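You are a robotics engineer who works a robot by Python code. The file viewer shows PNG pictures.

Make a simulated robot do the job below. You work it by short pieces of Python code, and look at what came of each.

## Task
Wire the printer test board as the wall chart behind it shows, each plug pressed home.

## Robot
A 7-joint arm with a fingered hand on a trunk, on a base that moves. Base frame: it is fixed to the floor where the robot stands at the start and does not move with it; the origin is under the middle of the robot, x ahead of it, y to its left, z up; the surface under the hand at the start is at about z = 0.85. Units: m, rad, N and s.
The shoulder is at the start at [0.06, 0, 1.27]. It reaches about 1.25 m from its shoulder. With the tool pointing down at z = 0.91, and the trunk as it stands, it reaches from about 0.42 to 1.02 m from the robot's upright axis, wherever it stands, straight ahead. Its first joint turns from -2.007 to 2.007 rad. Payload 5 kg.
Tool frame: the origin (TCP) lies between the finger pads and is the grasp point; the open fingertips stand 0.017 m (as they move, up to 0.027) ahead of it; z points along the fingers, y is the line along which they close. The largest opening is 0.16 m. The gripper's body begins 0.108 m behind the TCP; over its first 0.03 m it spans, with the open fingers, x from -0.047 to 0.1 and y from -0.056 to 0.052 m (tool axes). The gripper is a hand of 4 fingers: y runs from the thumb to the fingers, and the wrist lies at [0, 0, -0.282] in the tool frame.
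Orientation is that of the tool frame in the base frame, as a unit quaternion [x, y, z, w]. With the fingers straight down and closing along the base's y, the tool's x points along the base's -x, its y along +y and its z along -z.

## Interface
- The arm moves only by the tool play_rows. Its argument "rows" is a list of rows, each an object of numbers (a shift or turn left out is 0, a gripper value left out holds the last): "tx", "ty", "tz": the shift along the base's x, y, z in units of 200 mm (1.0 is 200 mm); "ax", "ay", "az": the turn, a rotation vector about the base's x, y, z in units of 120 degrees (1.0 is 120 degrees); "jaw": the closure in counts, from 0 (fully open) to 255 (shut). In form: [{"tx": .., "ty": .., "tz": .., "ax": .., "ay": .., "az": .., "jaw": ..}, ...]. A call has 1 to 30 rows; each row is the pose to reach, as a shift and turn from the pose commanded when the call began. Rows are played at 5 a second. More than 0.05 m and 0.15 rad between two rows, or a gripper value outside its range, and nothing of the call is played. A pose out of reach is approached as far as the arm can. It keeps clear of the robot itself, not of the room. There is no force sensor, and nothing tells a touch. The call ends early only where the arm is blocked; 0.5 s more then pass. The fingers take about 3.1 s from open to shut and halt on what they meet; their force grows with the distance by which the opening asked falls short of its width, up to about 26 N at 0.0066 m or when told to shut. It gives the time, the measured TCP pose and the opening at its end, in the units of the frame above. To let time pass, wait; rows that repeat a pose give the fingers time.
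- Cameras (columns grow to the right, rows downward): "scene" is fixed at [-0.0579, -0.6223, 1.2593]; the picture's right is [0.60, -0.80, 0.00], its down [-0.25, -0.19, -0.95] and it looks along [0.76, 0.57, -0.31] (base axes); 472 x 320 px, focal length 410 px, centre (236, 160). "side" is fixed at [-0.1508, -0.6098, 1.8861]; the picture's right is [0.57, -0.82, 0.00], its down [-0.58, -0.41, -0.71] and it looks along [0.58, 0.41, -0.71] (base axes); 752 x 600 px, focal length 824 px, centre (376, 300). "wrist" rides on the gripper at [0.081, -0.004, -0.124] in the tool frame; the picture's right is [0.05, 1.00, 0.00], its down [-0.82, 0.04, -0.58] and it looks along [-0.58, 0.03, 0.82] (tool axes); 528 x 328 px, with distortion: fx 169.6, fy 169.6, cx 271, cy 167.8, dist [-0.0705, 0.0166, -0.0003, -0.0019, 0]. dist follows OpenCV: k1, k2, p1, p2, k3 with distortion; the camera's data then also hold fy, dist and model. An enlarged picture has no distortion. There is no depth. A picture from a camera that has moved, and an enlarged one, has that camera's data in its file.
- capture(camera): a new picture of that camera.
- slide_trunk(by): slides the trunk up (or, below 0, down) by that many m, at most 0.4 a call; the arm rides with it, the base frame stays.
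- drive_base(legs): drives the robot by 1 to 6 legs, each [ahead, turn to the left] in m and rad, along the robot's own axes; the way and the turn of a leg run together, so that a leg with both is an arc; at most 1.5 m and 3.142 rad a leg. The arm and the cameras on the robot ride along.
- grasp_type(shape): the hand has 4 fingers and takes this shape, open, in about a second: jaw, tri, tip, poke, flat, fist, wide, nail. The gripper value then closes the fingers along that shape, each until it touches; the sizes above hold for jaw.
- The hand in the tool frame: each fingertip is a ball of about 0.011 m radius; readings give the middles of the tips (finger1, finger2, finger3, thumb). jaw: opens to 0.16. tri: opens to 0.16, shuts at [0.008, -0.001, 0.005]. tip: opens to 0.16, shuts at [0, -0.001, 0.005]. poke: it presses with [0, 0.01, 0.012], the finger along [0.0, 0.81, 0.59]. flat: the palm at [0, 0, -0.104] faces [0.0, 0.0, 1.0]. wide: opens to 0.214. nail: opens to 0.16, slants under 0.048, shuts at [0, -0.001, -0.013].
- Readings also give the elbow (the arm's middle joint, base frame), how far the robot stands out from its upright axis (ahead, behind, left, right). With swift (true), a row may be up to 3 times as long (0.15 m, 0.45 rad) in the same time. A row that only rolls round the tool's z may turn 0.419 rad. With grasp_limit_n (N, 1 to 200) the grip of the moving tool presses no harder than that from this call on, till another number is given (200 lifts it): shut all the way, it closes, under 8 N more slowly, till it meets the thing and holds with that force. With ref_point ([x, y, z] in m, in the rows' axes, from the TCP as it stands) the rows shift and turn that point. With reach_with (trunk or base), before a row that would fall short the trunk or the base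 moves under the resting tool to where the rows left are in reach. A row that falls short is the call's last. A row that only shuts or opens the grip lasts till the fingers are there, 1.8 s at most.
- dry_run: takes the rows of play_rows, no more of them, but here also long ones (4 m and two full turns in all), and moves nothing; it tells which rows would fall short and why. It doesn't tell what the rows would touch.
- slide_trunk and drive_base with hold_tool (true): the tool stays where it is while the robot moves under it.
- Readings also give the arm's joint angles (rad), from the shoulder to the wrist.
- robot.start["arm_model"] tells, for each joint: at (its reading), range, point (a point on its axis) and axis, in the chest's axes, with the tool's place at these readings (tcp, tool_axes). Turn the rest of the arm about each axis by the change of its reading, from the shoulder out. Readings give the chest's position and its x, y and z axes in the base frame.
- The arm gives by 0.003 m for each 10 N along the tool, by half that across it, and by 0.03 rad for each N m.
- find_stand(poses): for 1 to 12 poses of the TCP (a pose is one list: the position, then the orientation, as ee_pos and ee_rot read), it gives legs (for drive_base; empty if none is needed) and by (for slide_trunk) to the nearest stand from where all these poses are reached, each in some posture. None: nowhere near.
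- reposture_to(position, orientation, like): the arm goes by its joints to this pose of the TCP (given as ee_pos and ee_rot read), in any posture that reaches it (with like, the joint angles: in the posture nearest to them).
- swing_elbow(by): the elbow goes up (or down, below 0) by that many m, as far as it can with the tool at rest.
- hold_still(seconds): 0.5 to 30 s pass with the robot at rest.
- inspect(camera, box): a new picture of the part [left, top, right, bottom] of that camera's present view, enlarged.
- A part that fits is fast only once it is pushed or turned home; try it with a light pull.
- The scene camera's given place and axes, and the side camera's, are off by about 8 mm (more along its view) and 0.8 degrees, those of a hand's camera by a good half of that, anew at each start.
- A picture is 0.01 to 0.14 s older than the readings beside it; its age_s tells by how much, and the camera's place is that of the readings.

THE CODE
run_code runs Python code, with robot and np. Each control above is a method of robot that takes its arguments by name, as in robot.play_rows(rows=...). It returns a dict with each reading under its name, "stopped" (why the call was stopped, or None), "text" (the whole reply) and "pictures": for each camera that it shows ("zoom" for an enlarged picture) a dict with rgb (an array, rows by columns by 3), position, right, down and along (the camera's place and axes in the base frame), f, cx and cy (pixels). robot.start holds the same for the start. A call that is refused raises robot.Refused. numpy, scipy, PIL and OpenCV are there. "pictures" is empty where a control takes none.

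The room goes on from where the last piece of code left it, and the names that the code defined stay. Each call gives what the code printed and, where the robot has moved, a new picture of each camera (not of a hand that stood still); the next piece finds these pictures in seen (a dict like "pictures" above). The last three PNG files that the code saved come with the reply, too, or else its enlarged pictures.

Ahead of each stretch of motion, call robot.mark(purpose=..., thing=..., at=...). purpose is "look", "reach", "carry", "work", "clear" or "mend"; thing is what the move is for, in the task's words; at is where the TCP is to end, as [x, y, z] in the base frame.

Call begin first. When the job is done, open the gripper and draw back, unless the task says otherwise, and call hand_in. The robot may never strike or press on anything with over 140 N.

Request:
begin()

```text
The code runs in /workdir/runs/start0.
clock: 0.0
ee_pos: [0.5796, -0.2661, 1.097]
ee_rot: [0.0, 1.0, 0.0, 0.0]
finger_gap: 0.1601
shape: jaw
fingertips: [[0.0297, 0.0904, 0.0071], [-0.0004, 0.0906, 0.0066], [-0.0306, 0.0894, 0.0069], [-0.0005, -0.0923, 0.0045]]
joint angles: [0.826, 0.478, 0.431, 1.993, -0.293, 0.73, -1.787]
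elbow: [0.2525, -0.1806, 1.697]
trunk travel left (down, up): [-0.625, 0.365]
robot x, y, heading: [0.0005, -0.0035, 0.001]
stands out: [0.642, 0.31, 0.35, 0.375]
chest position: [-0.0012, -0.0001, 1.2687]
chest axes: [[1.0, 0.0, -0.0001], [0.0, 1.0, 0.0001], [0.0001, -0.0001, 1.0]]
at 0 s; pictures: scene, wrist, side
```

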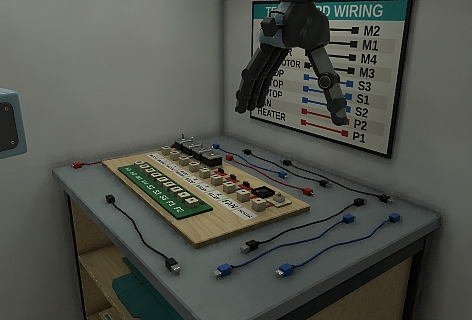

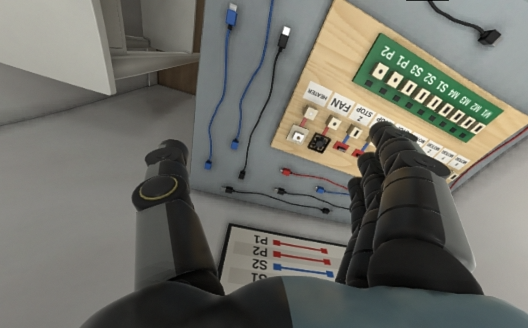

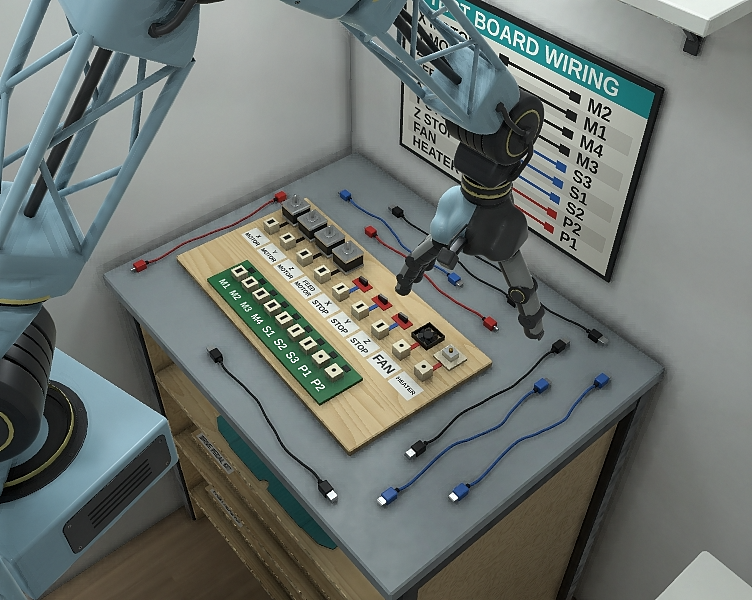

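```python
print(robot.start.keys())
for k,v in robot.start.items():
    if k not in('pictures','text'): print(k,v)
for c,p in robot.start['pictures'].items():
    print(c,{k:v for k,v in p.items() if k!='rgb'})
from PIL import Image
def sv(r,name):
    p=r['pictures']; k=list(p.keys())[0]
    Image.fromarray(p[k]['rgb']).save(name); return p[k]
z=sv(robot.inspect(camera='scene',box=[240,0,420,165]),'a.png'); print({k:v for k,v in z.items() if k!='rgb'}, z['rgb'].shape)
z=sv(robot.inspect(camera='side',box=[390,0,670,290]),'b.png')
z=sv(robot.inspect(camera='side',box=[170,180,500,460]),'c.png')
```

```text
dict_keys(['stopped', 'text', 'clock', 'ee_pos', 'ee_rot', 'finger_gap', 'shape', 'fingertips', 'joint angles', 'elbow', 'trunk travel left (down, up)', 'robot x, y, heading', 'stands out', 'chest position', 'chest axes', 'pictures', 'arm_model'])
stopped None
clock 0.0
ee_pos [0.5796, -0.2661, 1.097]
ee_rot [0.0, 1.0, 0.0, 0.0]
finger_gap 0.1601
shape jaw
fingertips [[0.0297, 0.0904, 0.0071], [-0.0004, 0.0906, 0.0066], [-0.0306, 0.0894, 0.0069], [-0.0005, -0.0923, 0.0045]]
joint angles [0.826, 0.478, 0.431, 1.993, -0.293, 0.73, -1.787]
elbow [0.2525, -0.1806, 1.697]
trunk travel left (down, up) [-0.625, 0.365]
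robot x, y, heading [0.0005, -0.0035, 0.001]
stands out [0.642, 0.31, 0.35, 0.375]
chest position [-0.0012, -0.0001, 1.2687]
chest axes [[1.0, 0.0, -0.0001], [0.0, 1.0, 0.0001], [0.0001, -0.0001, 1.0]]
arm_model {'at': [0.82572, 0.47839, 0.43092, 1.99369, -0.29269, 0.7292, -1.78774], 'range': [[-1.95477, 1.95477], [-0.31416, 2.70526], [-2.56563, 2.56563], [0.03491, 2.56563], [-2.86234, 2.86234], [-2.00713, 2.00713], [-3.00197, 3.00197]], 'point': [[0.0599, 0.0001, -0.0999], [0.0599, 0.0001, 0.0001], [0.1067, -0.0506, 0.133], [0.2526, -0.1822, 0.4252], [0.376, -0.2222, 0.3428], [0.5799, -0.2672, 0.1091], [0.5799, -0.2672, 0.0391]], 'axis': [[0.0001, -0.0001, -1.0], [0.735, 0.678, 0.0], [0.3121, -0.3383, 0.8878], [0.4164, 0.8886, 0.1923], [0.6507, -0.1435, -0.7457], [0.2154, 0.9765, 0.0], [0.0, 0.0, -1.0]], 'slides': [False, False, False, False, False, False, False], 'tcp': [0.5799, -0.2672, -0.1726], 'tool_axes': [[-1.0, 0.0001, 0.0], [0.0001, 1.0, 0.0], [0.0, 0.0, -1.0]]}
scene {'position': array([-0.0579, -0.6223,  1.2593]), 'right': array([ 0.603 , -0.7977,  0.    ]), 'down': array([-0.248 , -0.1874, -0.9505]), 'along': array([ 0.7582,  0.5731, -0.3108]), 'f': 409.5, 'cx': 236.0, 'cy': 160.0, 'age_s': 0.112}
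wrist {'position': array([ 0.4975, -0.2713,  1.2213]), 'right': array([-5.030e-02,  9.988e-01,  3.000e-04]), 'down': array([0.8161, 0.0409, 0.5764]), 'along': array([ 0.5756,  0.0292, -0.8171]), 'f': 169.6, 'cx': 271.0, 'cy': 167.8, 'fy': 169.6, 'dist': array([-0.0705,  0.0166, -0.0003, -0.0019,  0.    ]), 'model': 'radial', 'age_s': 0.125}
side {'position': array([-0.1508, -0.6098,  1.8861]), 'right': array([ 0.5733, -0.8194,  0.    ]), 'down': array([-0.5794, -0.4054, -0.7071]), 'along': array([ 0.5794,  0.4054, -0.7071]), 'f': 824.2, 'cx': 376.0, 'cy': 300.0, 'age_s': 0.121}
{'position': array([-0.0579, -0.6223,  1.2593]), 'right': array([ 0.603 , -0.7977,  0.    ]), 'down': array([-0.248 , -0.1874, -0.9505]), 'along': array([ 0.7582,  0.5731, -0.3108]), 'f': 794.2, 'cx': 53.7, 'cy': 310.3, 'age_s': 0.112} (320, 472, 3)
at 0 s; pictures: a.png, b.png, c.png
```

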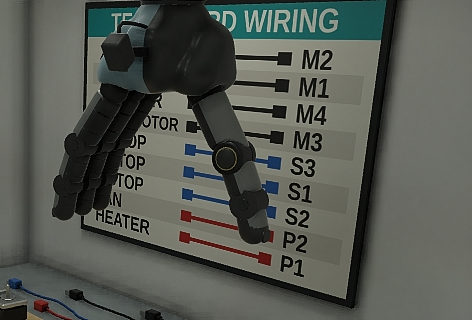

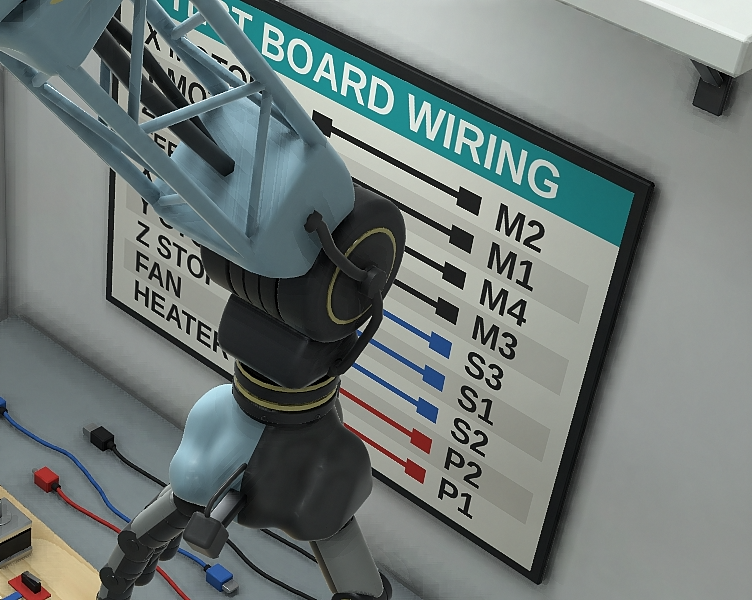

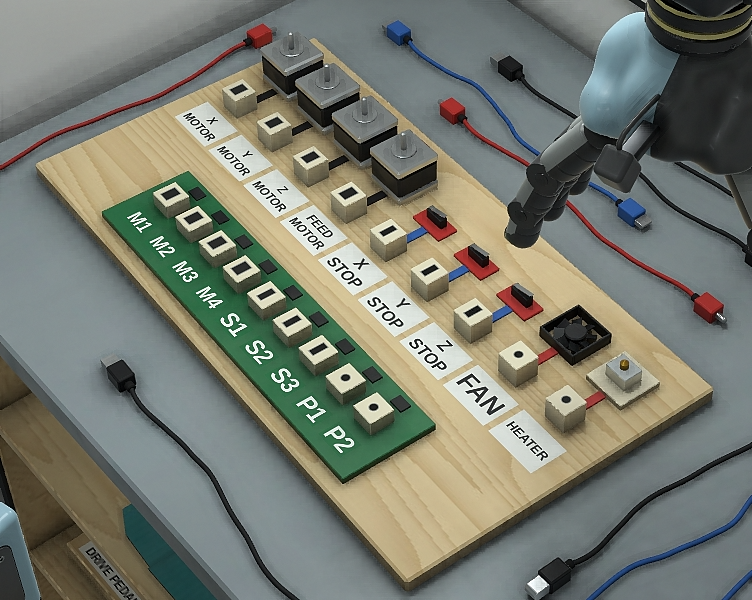

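```python
z=sv(robot.inspect(camera='side',box=[215,250,340,350]),'a.png')
z=sv(robot.inspect(camera='side',box=[270,310,395,410]),'b.png')
z=sv(robot.inspect(camera='side',box=[365,420,490,520]),'c.png')
```

```text
at 0 s; pictures: a.png, b.png, c.png
```

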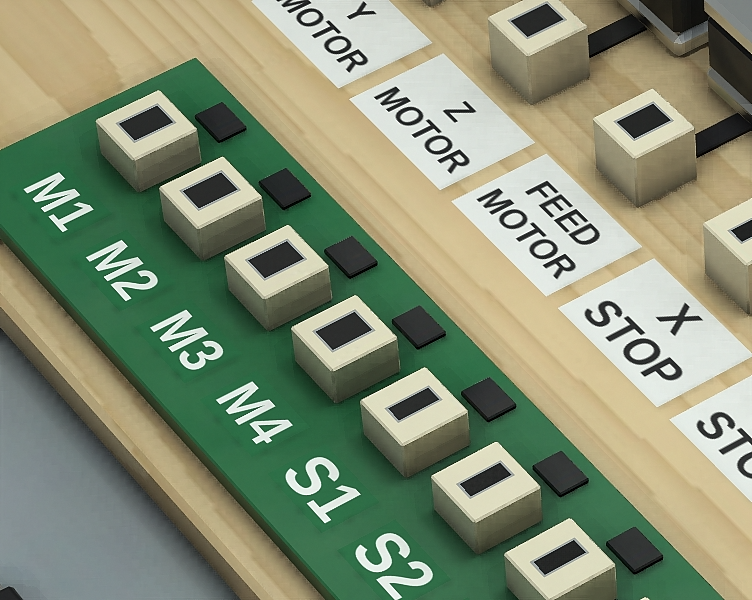

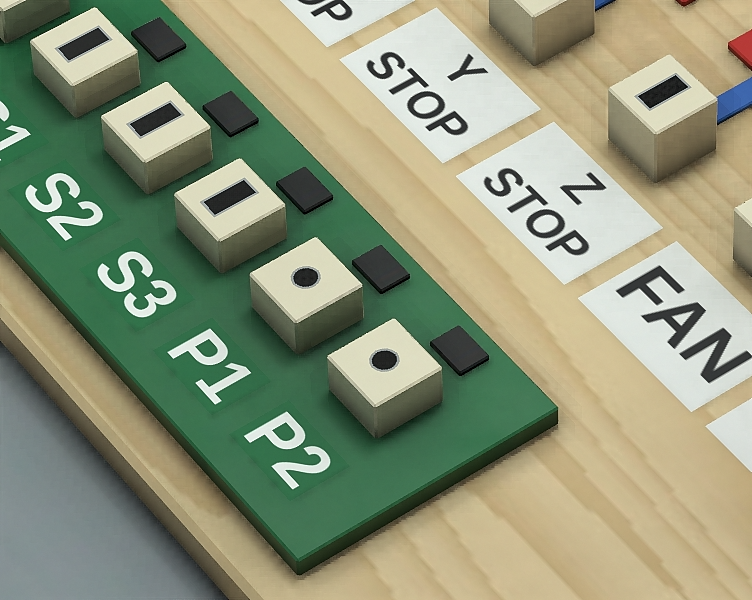

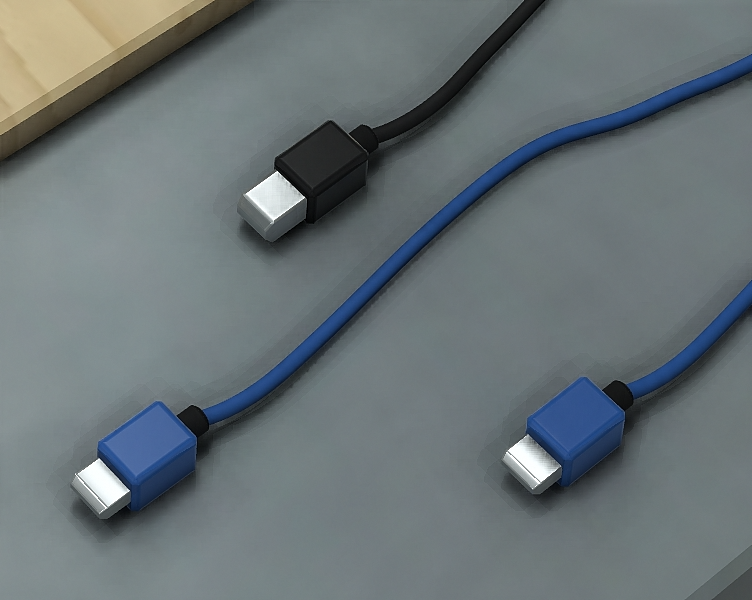

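```python
z=sv(robot.inspect(camera='side',box=[515,310,640,410]),'a.png')
z=sv(robot.inspect(camera='side',box=[325,175,450,275]),'b.png')
z=sv(robot.inspect(camera='side',box=[425,255,550,355]),'c.png')
```

```text
at 0 s; pictures: a.png, b.png, c.png
```

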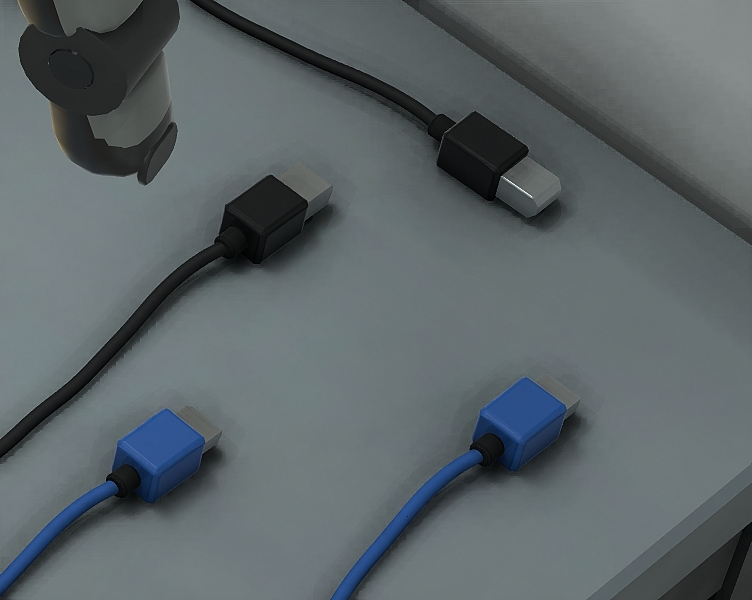

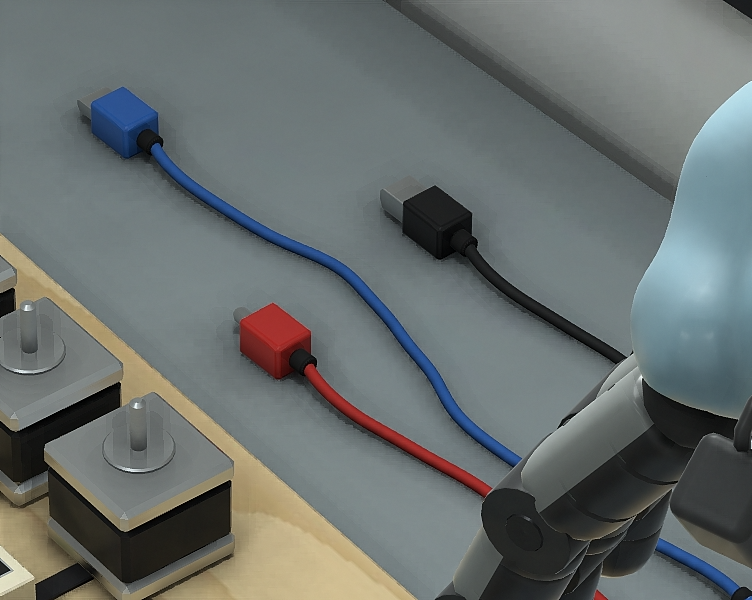

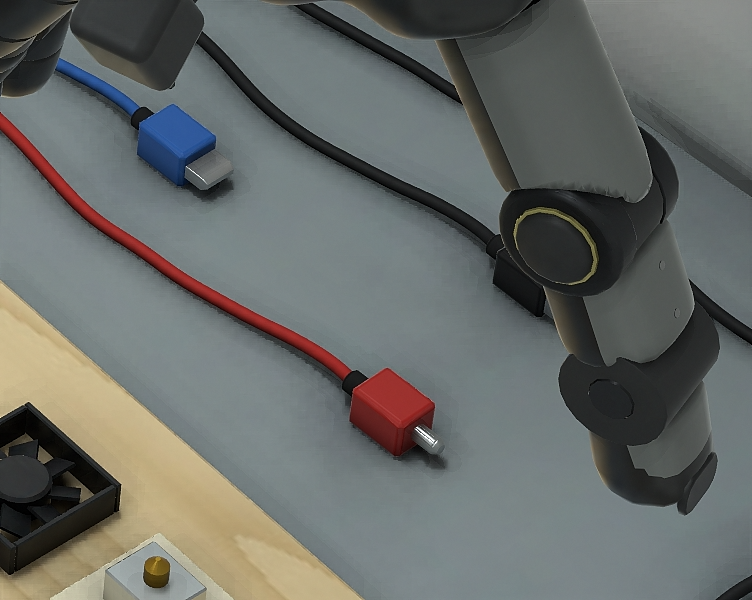

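```python
z=sv(robot.inspect(camera='side',box=[110,175,300,300]),'a.png')
z=sv(robot.inspect(camera='side',box=[180,320,370,520]),'b.png')
z=sv(robot.inspect(camera='scene',box=[60,110,450,300]),'c.png')
```

```text
at 0 s; pictures: a.png, b.png, c.png
```

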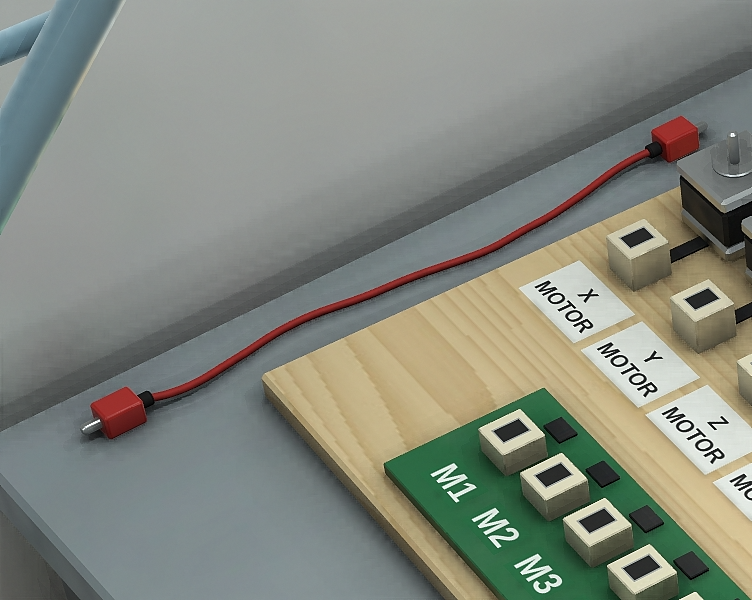

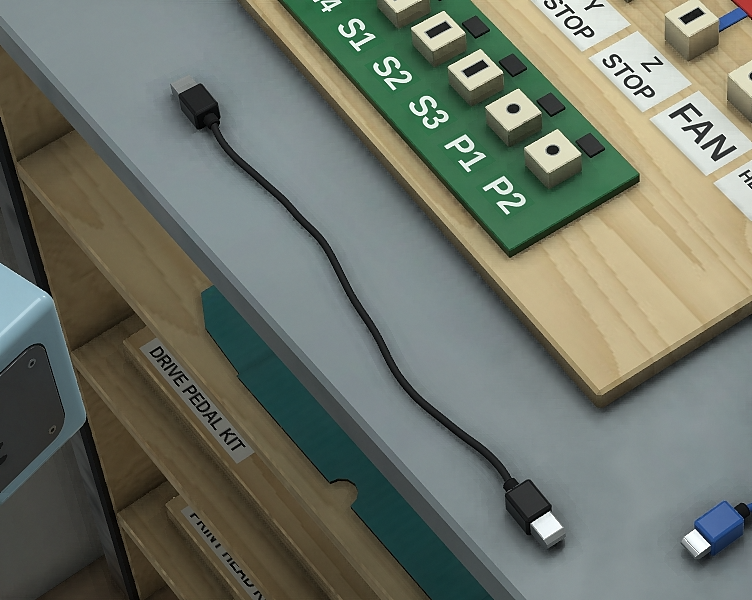

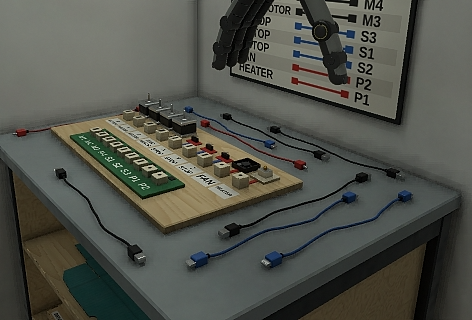

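```python
import cv2, pickle, os, time
from scipy.spatial.transform import Rotation as Rot
from scipy.optimize import least_squares
np.set_printoptions(precision=4,suppress=True,linewidth=160)
def zoom(cam,box):
    r=robot.inspect(camera=cam,box=[float(b) for b in box]); p=r['pictures']; k=list(p.keys())[0]
    p=dict(p[k]); p['cam']=cam; return p
def Rcam(p): 
    M=np.array([p['right'],p['down'],p['along']]).T
    u,s,vt=np.linalg.svd(M); return u@vt
def proj0(p,X):
    X=np.atleast_2d(X); c=(X-p['position'])@Rcam(p)
    return np.c_[p['f']*c[:,0]/c[:,2]+p['cx'],p['f']*c[:,1]/c[:,2]+p['cy']]
def back0(p,uv,z):
    d=Rcam(p)@np.array([(uv[0]-p['cx'])/p['f'],(uv[1]-p['cy'])/p['f'],1])
    return p['position']+d*(z-p['position'][2])/d[2]
S0=robot.start['pictures']
def mosaic(cam,x0,y0,x1,y1,s=4):
    W,H={'side':(752,600),'scene':(472,320)}[cam]; P=S0[cam]
    out=np.zeros((int((y1-y0)*s),int((x1-x0)*s),3),np.uint8)
    w,h=W/s,H/s
    q=dict(P); q['f']=P['f']*s; q['cx']=(P['cx']-x0)*s; q['cy']=(P['cy']-y0)*s
    for y in np.arange(y0,y1,h-4):
        for x in np.arange(x0,x1,w-4):
            xx=min(x,W-w); yy=min(y,H-h)
            z=zoom(cam,[xx,yy,xx+w,yy+h]); k=q['f']/z['f']
            A=np.array([[k,0,q['cx']-k*z['cx']+0.5*k-0.5],[0,k,q['cy']-k*z['cy']+0.5*k-0.5]])
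            im=cv2.warpAffine(z['rgb'],A,out.shape[1::-1]); m=cv2.warpAffine(np.full(z['rgb'].shape[:2],255,np.uint8),A,out.shape[1::-1])
            out[m==255]=im[m==255]
    q['rgb']=out; q['cam']=cam; return q
t=time.time()
Mside=mosaic('side',90,130,680,600,4); Mscene=mosaic('scene',40,110,450,320,4)
print(time.time()-t)
def ortho(p,z,x0,x1,y0,y1,res,pj=proj0):
    xs=np.arange(x1,x0,-res); ys=np.arange(y1,y0,-res)
    X=np.stack(np.meshgrid(xs,ys,indexing='ij'),-1).reshape(-1,2); X=np.c_[X,np.full(len(X),z)]
    uv=(pj(p,X)-0.5).reshape(len(xs),len(ys),2).astype(np.float32)
    im=cv2.remap(p['rgb'],uv[...,0],uv[...,1],cv2.INTER_LINEAR)
    return im
def grid(im,x0,x1,y0,y1,res,step=0.05):
    im=im.copy()
    for x in np.arange(np.ceil(x0/step)*step,x1,step):
        r=int((x1-x)/res); cv2.line(im,(0,r),(12,r),(255,255,0),1); cv2.putText(im,'%.2f'%x,(14,r+4),0,0.4,(255,255,0),1)
    for y in np.arange(np.ceil(y0/step)*step,y1,step):
        c=int((y1-y)/res); cv2.line(im,(c,0),(c,12),(255,255,0),1); cv2.putText(im,'%.2f'%y,(c-18,24),0,0.4,(255,255,0),1)
    return im
B=(0.3,1.0,-0.5,0.45,0.0008)
Image.fromarray(grid(ortho(Mside,0.857,*B),*B)).save('a.png')
Image.fromarray(grid(ortho(Mscene,0.857,*B),*B)).save('b.png')
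```

```text
32.623319149017334
at 0 s; pictures: a.png, b.png
```

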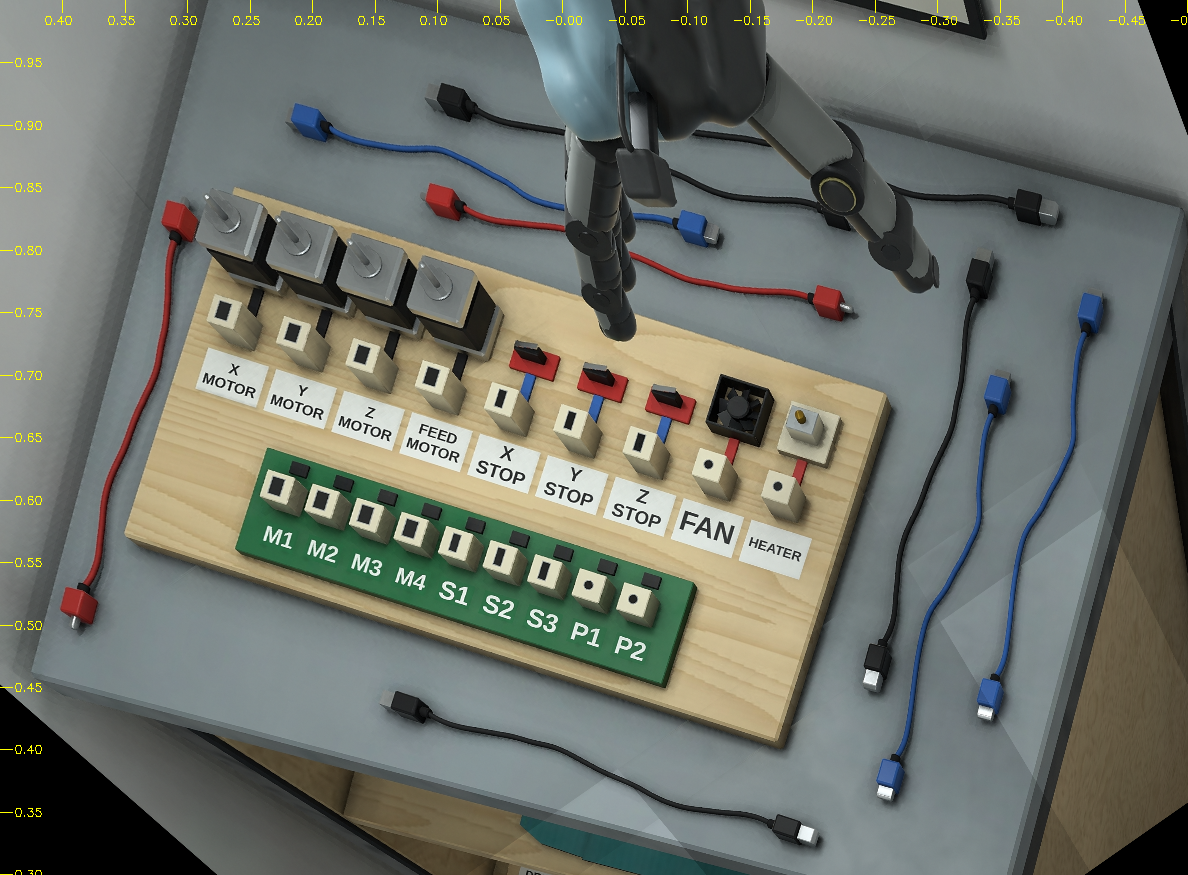

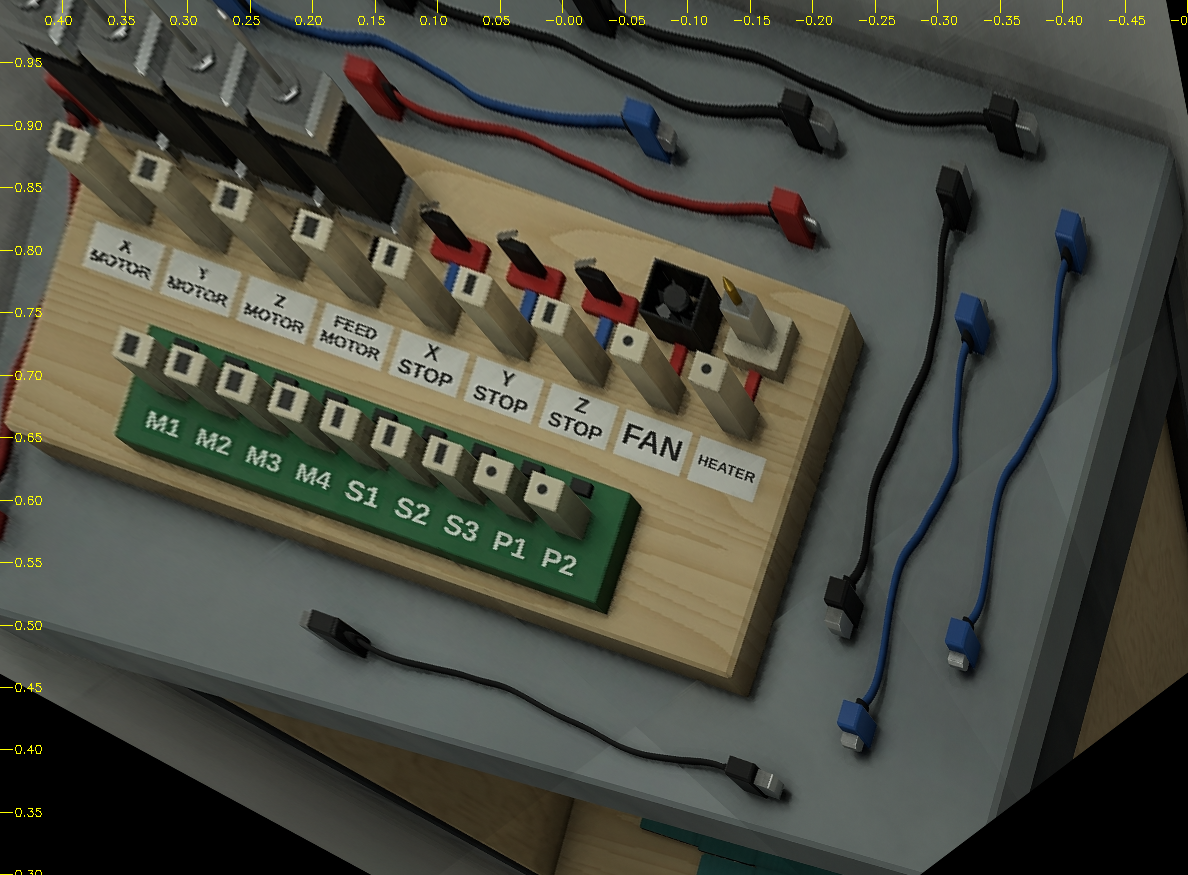

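```python
w1=zoom('wrist',[270,0,528,170]); Image.fromarray(w1['rgb']).save('a.png'); print({k:v for k,v in w1.items() if k!='rgb'})
w2=zoom('wrist',[170,130,370,290]); Image.fromarray(w2['rgb']).save('b.png')
w3=zoom('wrist',[180,0,400,180]); Image.fromarray(w3['rgb']).save('c.png')
print(robot.start['text'])
print([m for m in dir(robot) if not m.startswith('_')])
```

```text
{'position': array([ 0.4975, -0.2713,  1.2213]), 'right': array([-0.0503,  0.9988,  0.0003]), 'down': array([0.8161, 0.0409, 0.5764]), 'along': array([ 0.5756,  0.0292, -0.8171]), 'f': 302.9, 'cx': 15.8, 'cy': 323.9, 'age_s': 0.125, 'cam': 'wrist'}
clock: 0.0
ee_pos: [0.5796, -0.2661, 1.097]
ee_rot: [0.0, 1.0, 0.0, 0.0]
finger_gap: 0.1601
shape: jaw
fingertips: [[0.0297, 0.0904, 0.0071], [-0.0004, 0.0906, 0.0066], [-0.0306, 0.0894, 0.0069], [-0.0005, -0.0923, 0.0045]]
joint angles: [0.826, 0.478, 0.431, 1.993, -0.293, 0.73, -1.787]
elbow: [0.2525, -0.1806, 1.697]
trunk travel left (down, up): [-0.625, 0.365]
robot x, y, heading: [0.0005, -0.0035, 0.001]
stands out: [0.642, 0.31, 0.35, 0.375]
chest position: [-0.0012, -0.0001, 1.2687]
chest axes: [[1.0, 0.0, -0.0001], [0.0, 1.0, 0.0001], [0.0001, -0.0001, 1.0]]
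['Refused', 'start']
at 0 s; pictures: a.png, b.png, c.png
```

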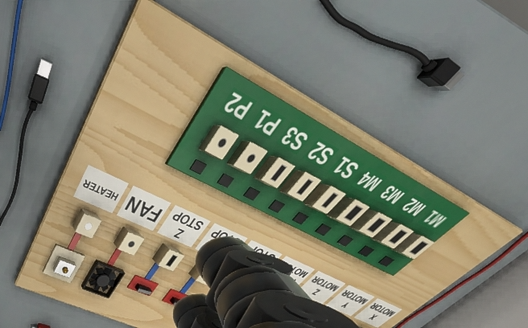

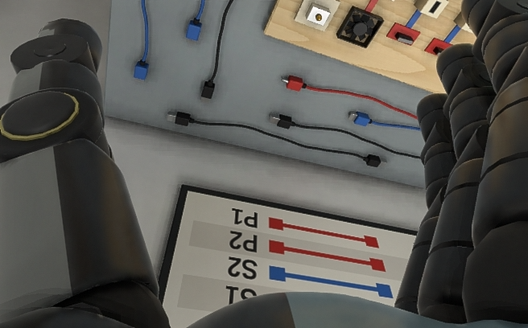

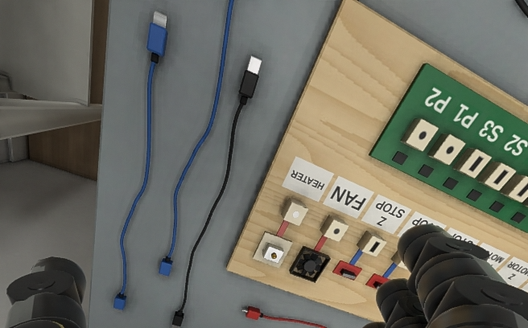

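```python
SZ={'side':(752,600),'scene':(472,320),'wrist':(528,328)}
def zoom_px(cam,u,v,s=6):
    W,H=SZ[cam]; w,h=W/s,H/s
    x=float(np.clip(u-w/2,0,W-w)); y=float(np.clip(v-h/2,0,H-h))
    return zoom(cam,[x,y,x+w,y+h])
def tobase(p,uv,P):  # pixel of picture p -> normalised coords
    return np.array([(uv[0]-p['cx'])/p['f'],(uv[1]-p['cy'])/p['f']])
def blob(p,uv,r=30,show=False):
    g=cv2.cvtColor(p['rgb'],cv2.COLOR_RGB2GRAY).astype(float)
    u,v=int(uv[0]),int(uv[1]); x0,y0=max(u-r,0),max(v-r,0)
    sub=g[y0:v+r,x0:u+r]; sb=cv2.GaussianBlur(sub,(0,0),1)
    hi=np.percentile(sub,90); lo=np.percentile(sub,2); th=(hi+lo)/2
    n,lab,st,ce=cv2.connectedComponentsWithStats((sub<th).astype(np.uint8),connectivity=4)
    best=None
    for i in range(1,n):
        x,y,w,h,a=st[i]
        if x==0 or y==0 or x+w>=sub.shape[1] or y+h>=sub.shape[0] or a<8: continue
        d=np.hypot(ce[i][0]+x0-uv[0],ce[i][1]+y0-uv[1])
        if best is None or d<best[0]: best=(d,i)
    if best is None: return None
    m=cv2.dilate((lab==best[1]).astype(np.uint8),np.ones((3,3),np.uint8))>0
    w=np.clip((hi-sub)/(hi-lo)*1.5-0.25,0,1)*m
    yy,xx=np.mgrid[:sub.shape[0],:sub.shape[1]]
    return np.array([(w*xx).sum()/w.sum()+x0+0.5,(w*yy).sum()/w.sum()+y0+0.5])
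NB=['M1','M2','M3','M4','S1','S2','S3','P1','P2']; ND=['XM','YM','ZM','FM','XS','YS','ZS','FAN','HEAT']
o_side=dict(zip(NB+ND,[(279,487),(323,501),(368,514),(412,528),(456,543),(500,557),(544,571),(588,585),(633,599),(223,311),(292,333),(362,355),(431,377),(501,399),(570,421),(639,442),(709,464),(777,486)]))
o_scene=dict(zip(NB+ND,[(134,345),(186,362),(236,381),(288,398),(338,417),(390,435),(440,453),(491,471),(542,489),(71,142),(151,170),(231,198),(311,227),(391,256),(470,284),(549,312),(627,340),(706,369)]))
obs=[]  # (name, picture-without-rgb, uv)
def meta(p): return {k:v for k,v in p.items() if k!='rgb'}
tiles=[]
for cam,o in(('side',o_side),('scene',o_scene)):
    for n,(c,r) in o.items():
        X=np.array([1.0-r*0.0008,0.45-c*0.0008,0.857]); uv=proj0(S0[cam],X)[0]
        z=zoom_px(cam,*uv); q=proj0(z,X)[0]; b=blob(z,q,45 if cam=='side' else 32)
        if b is None: print('fail',cam,n); continue
        obs.append((n,meta(z),b))
        im=z['rgb'].copy(); cv2.circle(im,(int(b[0]),int(b[1])),2,(255,0,0),-1)
        tiles.append(im[int(b[1])-60:int(b[1])+60,int(b[0])-60:int(b[0])+60])
Image.fromarray(np.vstack([np.hstack(tiles[i:i+9]) for i in range(0,36,9)])).save('a.png')
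w4=zoom_px('wrist',400,85); w5=zoom_px('wrist',450,105); w6=zoom_px('wrist',330,125)
Image.fromarray(np.vstack([np.hstack([w4['rgb'],w5['rgb']]),np.hstack([w6['rgb'],w6['rgb']*0])])).save('b.png')
```

```text
at 0 s; pictures: a.png, b.png
```

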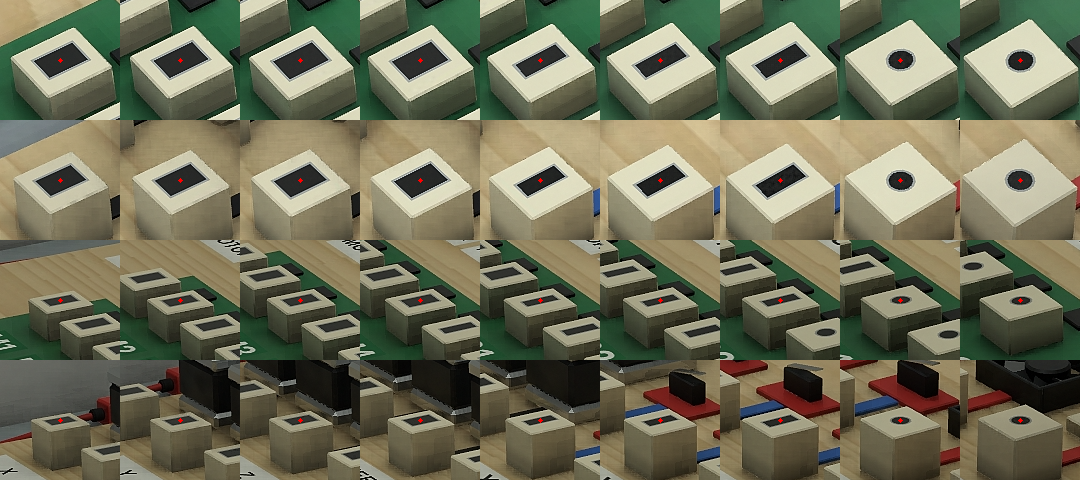

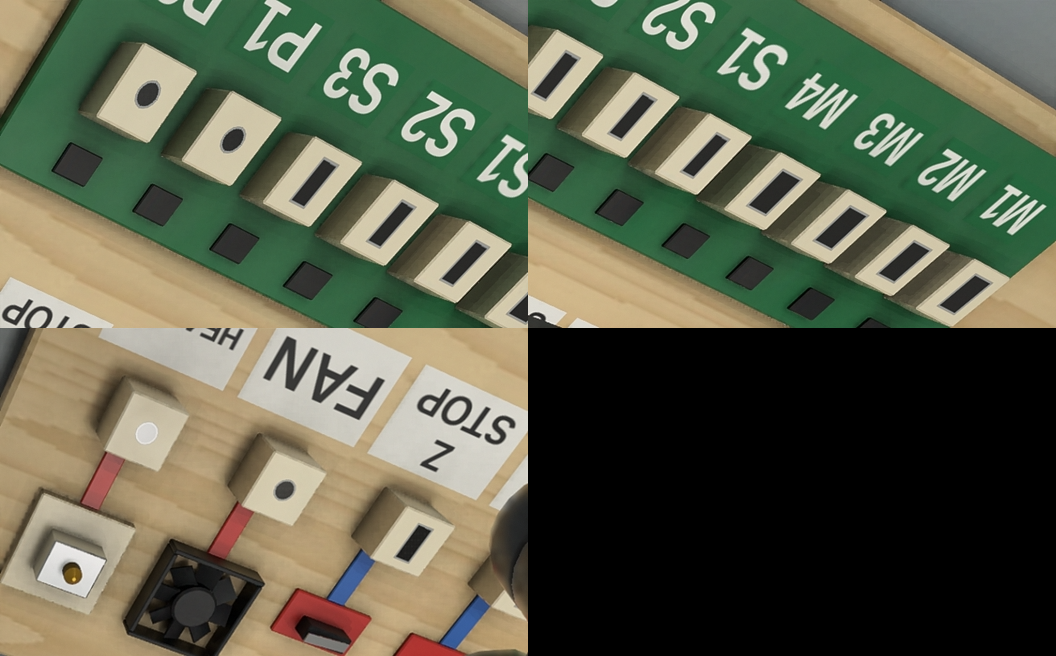

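```python
for z,d in((w4,{'P2':(148,94),'P1':(232,139),'S3':(315,183),'S2':(393,224),'S1':(466,262)}),(w5,{'M4':(260,193),'M3':(322,228),'M2':(382,261),'M1':(440,293)}),(w6,{'FAN':(285,162),'ZS':(414,214)})):
    for n,uv in d.items():
        b=blob(z,uv,34); print(n,b); obs.append((n,meta(z),b))
obs.append(('HEAT',meta(w6),np.array([147.0,105.5])))
CAL={c:np.zeros(6) for c in SZ}
def campose(p,cal=None):
    c=(cal or CAL)[p['cam']]; R=Rcam(p)
    return p['position']+R@c[:3], R@Rot.from_rotvec(c[3:]).as_matrix()
def proj(p,X,cal=None):
    o,R=campose(p,cal); c=(np.atleast_2d(X)-o)@R
    x,y=c[:,0]/c[:,2],c[:,1]/c[:,2]
    if p.get('dist') is not None:
        k1,k2,p1,p2,k3=p['dist']; r2=x*x+y*y; k=1+k1*r2+k2*r2*r2
        x,y=x*k+2*p1*x*y+p2*(r2+2*x*x), y*k+p1*(r2+2*y*y)+2*p2*x*y
    return np.c_[p['f']*x+p['cx'],p['f']*y+p['cy']]
def ray(p,uv):
    o,R=campose(p); d=R@np.array([(uv[0]-p['cx'])/p['f'],(uv[1]-p['cy'])/p['f'],1]); return o,d/np.linalg.norm(d)
def back(p,uv,z):
    o,d=ray(p,uv); return o+d*(z-o[2])/d[2]
def tri(lst):
    A=np.zeros((3,3)); b=np.zeros(3)
    for p,uv in lst:
        o,d=ray(p,uv); M=np.eye(3)-np.outer(d,d); A+=M; b+=M@o
    X=np.linalg.solve(A,b); return X,[float(np.linalg.norm(np.cross(X-ray(p,uv)[0],ray(p,uv)[1]))) for p,uv in lst]
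def socks(g):
    x,y,th,zb,zd,pb,pd,du,dv=g
    U=np.array([np.cos(th),np.sin(th),0]); V=np.array([-np.sin(th),np.cos(th),0]); S={}
    for i,n in enumerate(NB): S[n]=np.array([x,y,zb])+V*pb*(4-i)
    for i,n in enumerate(ND): S[n]=np.array([x,y,zd])+V*(pd*(4-i)+dv)+U*du
    return S
G=np.array([0.55,0.07,-0.3,0.885,0.885,0.036,0.056,0.12,0])
def solve1():
    global G,CAL,SK
    def unp(v): return v[:9],{c:v[9+6*i:15+6*i] for i,c in enumerate(SZ)}
    def f(v):
        g,cal=unp(v); S=socks(g); r=[]
        for n,p,uv in obs: r+=list((proj(p,S[n],cal)[0]-uv)/0.5)
        for c in SZ:
            k=0.55 if c=='wrist' else 1
            r+=list(cal[c][:3]/(np.array([.005,.005,.008])*k))+list(cal[c][3:]/(0.009*k))
        return np.array(r)
    s=least_squares(f,np.r_[G,np.concatenate([CAL[c] for c in SZ])],x_scale=0.01)
    G,CAL=unp(s.x); SK=socks(G); cov=np.linalg.inv(s.jac.T@s.jac)
    print('G',G,np.degrees(G[2])); print('sd',np.sqrt(np.diag(cov))[:9]); print(CAL); return s
s=solve1(); print((s.fun[:-18]*0.5).reshape(-1,2).T.round(1))
```

```text
P2 [147.7981  94.5332]
P1 [232.9642 140.0127]
S3 [313.992  183.0557]
S2 [391.1079 224.2363]
S1 [464.5575 263.4677]
M4 None
M3 None
M2 [376.2362 261.8988]
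M1 [437.0061 294.3293]
FAN [284.6361 162.347 ]
ZS [413.5961 215.5049]
Traceback (most recent call last):
  File "code8", line 46, in <module>
    s=solve1(); print((s.fun[:-18]*0.5).reshape(-1,2).T.round(1))
  File "code8", line 43, in solve1
    s=least_squares(f,np.r_[G,np.concatenate([CAL[c] for c in SZ])],x_scale=0.01)
  File "code8", line 38, in f
    for n,p,uv in obs: r+=list((proj(p,S[n],cal)[0]-uv)/0.5)
                                ~~~~~~~~~~~~~~~~~~~^~~
TypeError: unsupported operand type(s) for -: 'float' and 'NoneType'
at 0 s; pictures: none, as the robot has not moved
```

```python
obs=[o for o in obs if o[2] is not None]
s=solve1(); print((s.fun[:-18]*0.5).reshape(-1,2).T.round(1))
```

```text
G [ 0.5566  0.065  -0.3158  0.8861  0.8854  0.0362  0.0564  0.1177  0.0004] -18.09300183617473
sd [0.0039 0.0042 0.0035 0.0047 0.0049 0.0003 0.0005 0.001  0.0005]
{'side': array([-0.0032, -0.0053,  0.0082, -0.0006,  0.0076,  0.0062]), 'scene': array([-0.0007,  0.0084, -0.0059, -0.0191, -0.0011, -0.0053]), 'wrist': array([-0.0011,  0.0012, -0.0033, -0.0003,  0.0028, -0.0043])}
[[ 0.1  0.1  0.   0.1 -0.1 -0.1 -0.1 -0.   0.   0.1 -0.   0.1  0.  -0.1 -0.1 -0.2  0.1  0.2  0.1  0.1  0.   0.1 -0.  -0.  -0.  -0.1 -0.   0.1 -0.1 -0.  -0.
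  -0.2 -0.   0.   0.   0.2 -0.1  0.   0.   0.   0.   0.  -0.   0.1 -0.1 -0. ]
 [ 0.  -0.1 -0.  -0.1 -0.   0.1 -0.1  0.1  0.1  0.1  0.1  0.  -0.   0.  -0.1  0.  -0.1  0.   0.  -0.  -0.  -0.1  0.   0.1 -0.   0.1  0.1  0.   0.1  0.  -0.1
  -0.  -0.  -0.   0.  -0.  -0.1 -0.1  0.1  0.1  0.1 -0.  -0.1  0.  -0.1  0.1]]
at 0 s; pictures: none, as the robot has not moved
```

```python
Image.fromarray(grid(ortho(Mside,0.857,*B,pj=proj),*B)).save('a.png')
def look(cam,X,s=6,P=None):
    P=P or CUR[cam]; P=dict(P); P['cam']=cam
    uv=proj(P,X)[0]; return zoom_px(cam,uv[0],uv[1],s)
CUR={c:meta(S0[c]) for c in SZ}
def crop(p,X,r=100,k=2,im=None):
    uv=proj(p,X)[0]; im=p['rgb'] if im is None else im
    A=np.array([[k,0,(r-uv[0])*k+0.5*k-0.5],[0,k,(r-uv[1])*k+0.5*k-0.5]])
    q=meta(p); q['rgb']=cv2.warpAffine(im,A,(int(2*r*k),int(2*r*k)),flags=cv2.INTER_CUBIC)
    q['f']=p['f']*k; q['cx']=(p['cx']+r-uv[0])*k; q['cy']=(p['cy']+r-uv[1])*k
    return q
def o2w(c,r,z=0.857,cam='side'):
    X=np.array([1.0-r*0.0008,0.45-c*0.0008,0.857]); P=dict(S0[cam]); P['cam']=cam
    return back(P,proj0(P,X)[0],z)
T=[]
for c,r in((876,662),(990,695),(828,302)):
    X=o2w(c,r); print(X)
    T.append([crop(look(cam,X),X,90,2) for cam in('side','scene','wrist')])
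Image.fromarray(np.vstack([np.hstack([q['rgb'] for q in row]) for row in T])).save('b.png')
```

```text
[ 0.4785 -0.2509  0.857 ]
[ 0.4513 -0.3416  0.857 ]
[ 0.7661 -0.2154  0.857 ]
at 0 s; pictures: a.png, b.png
```

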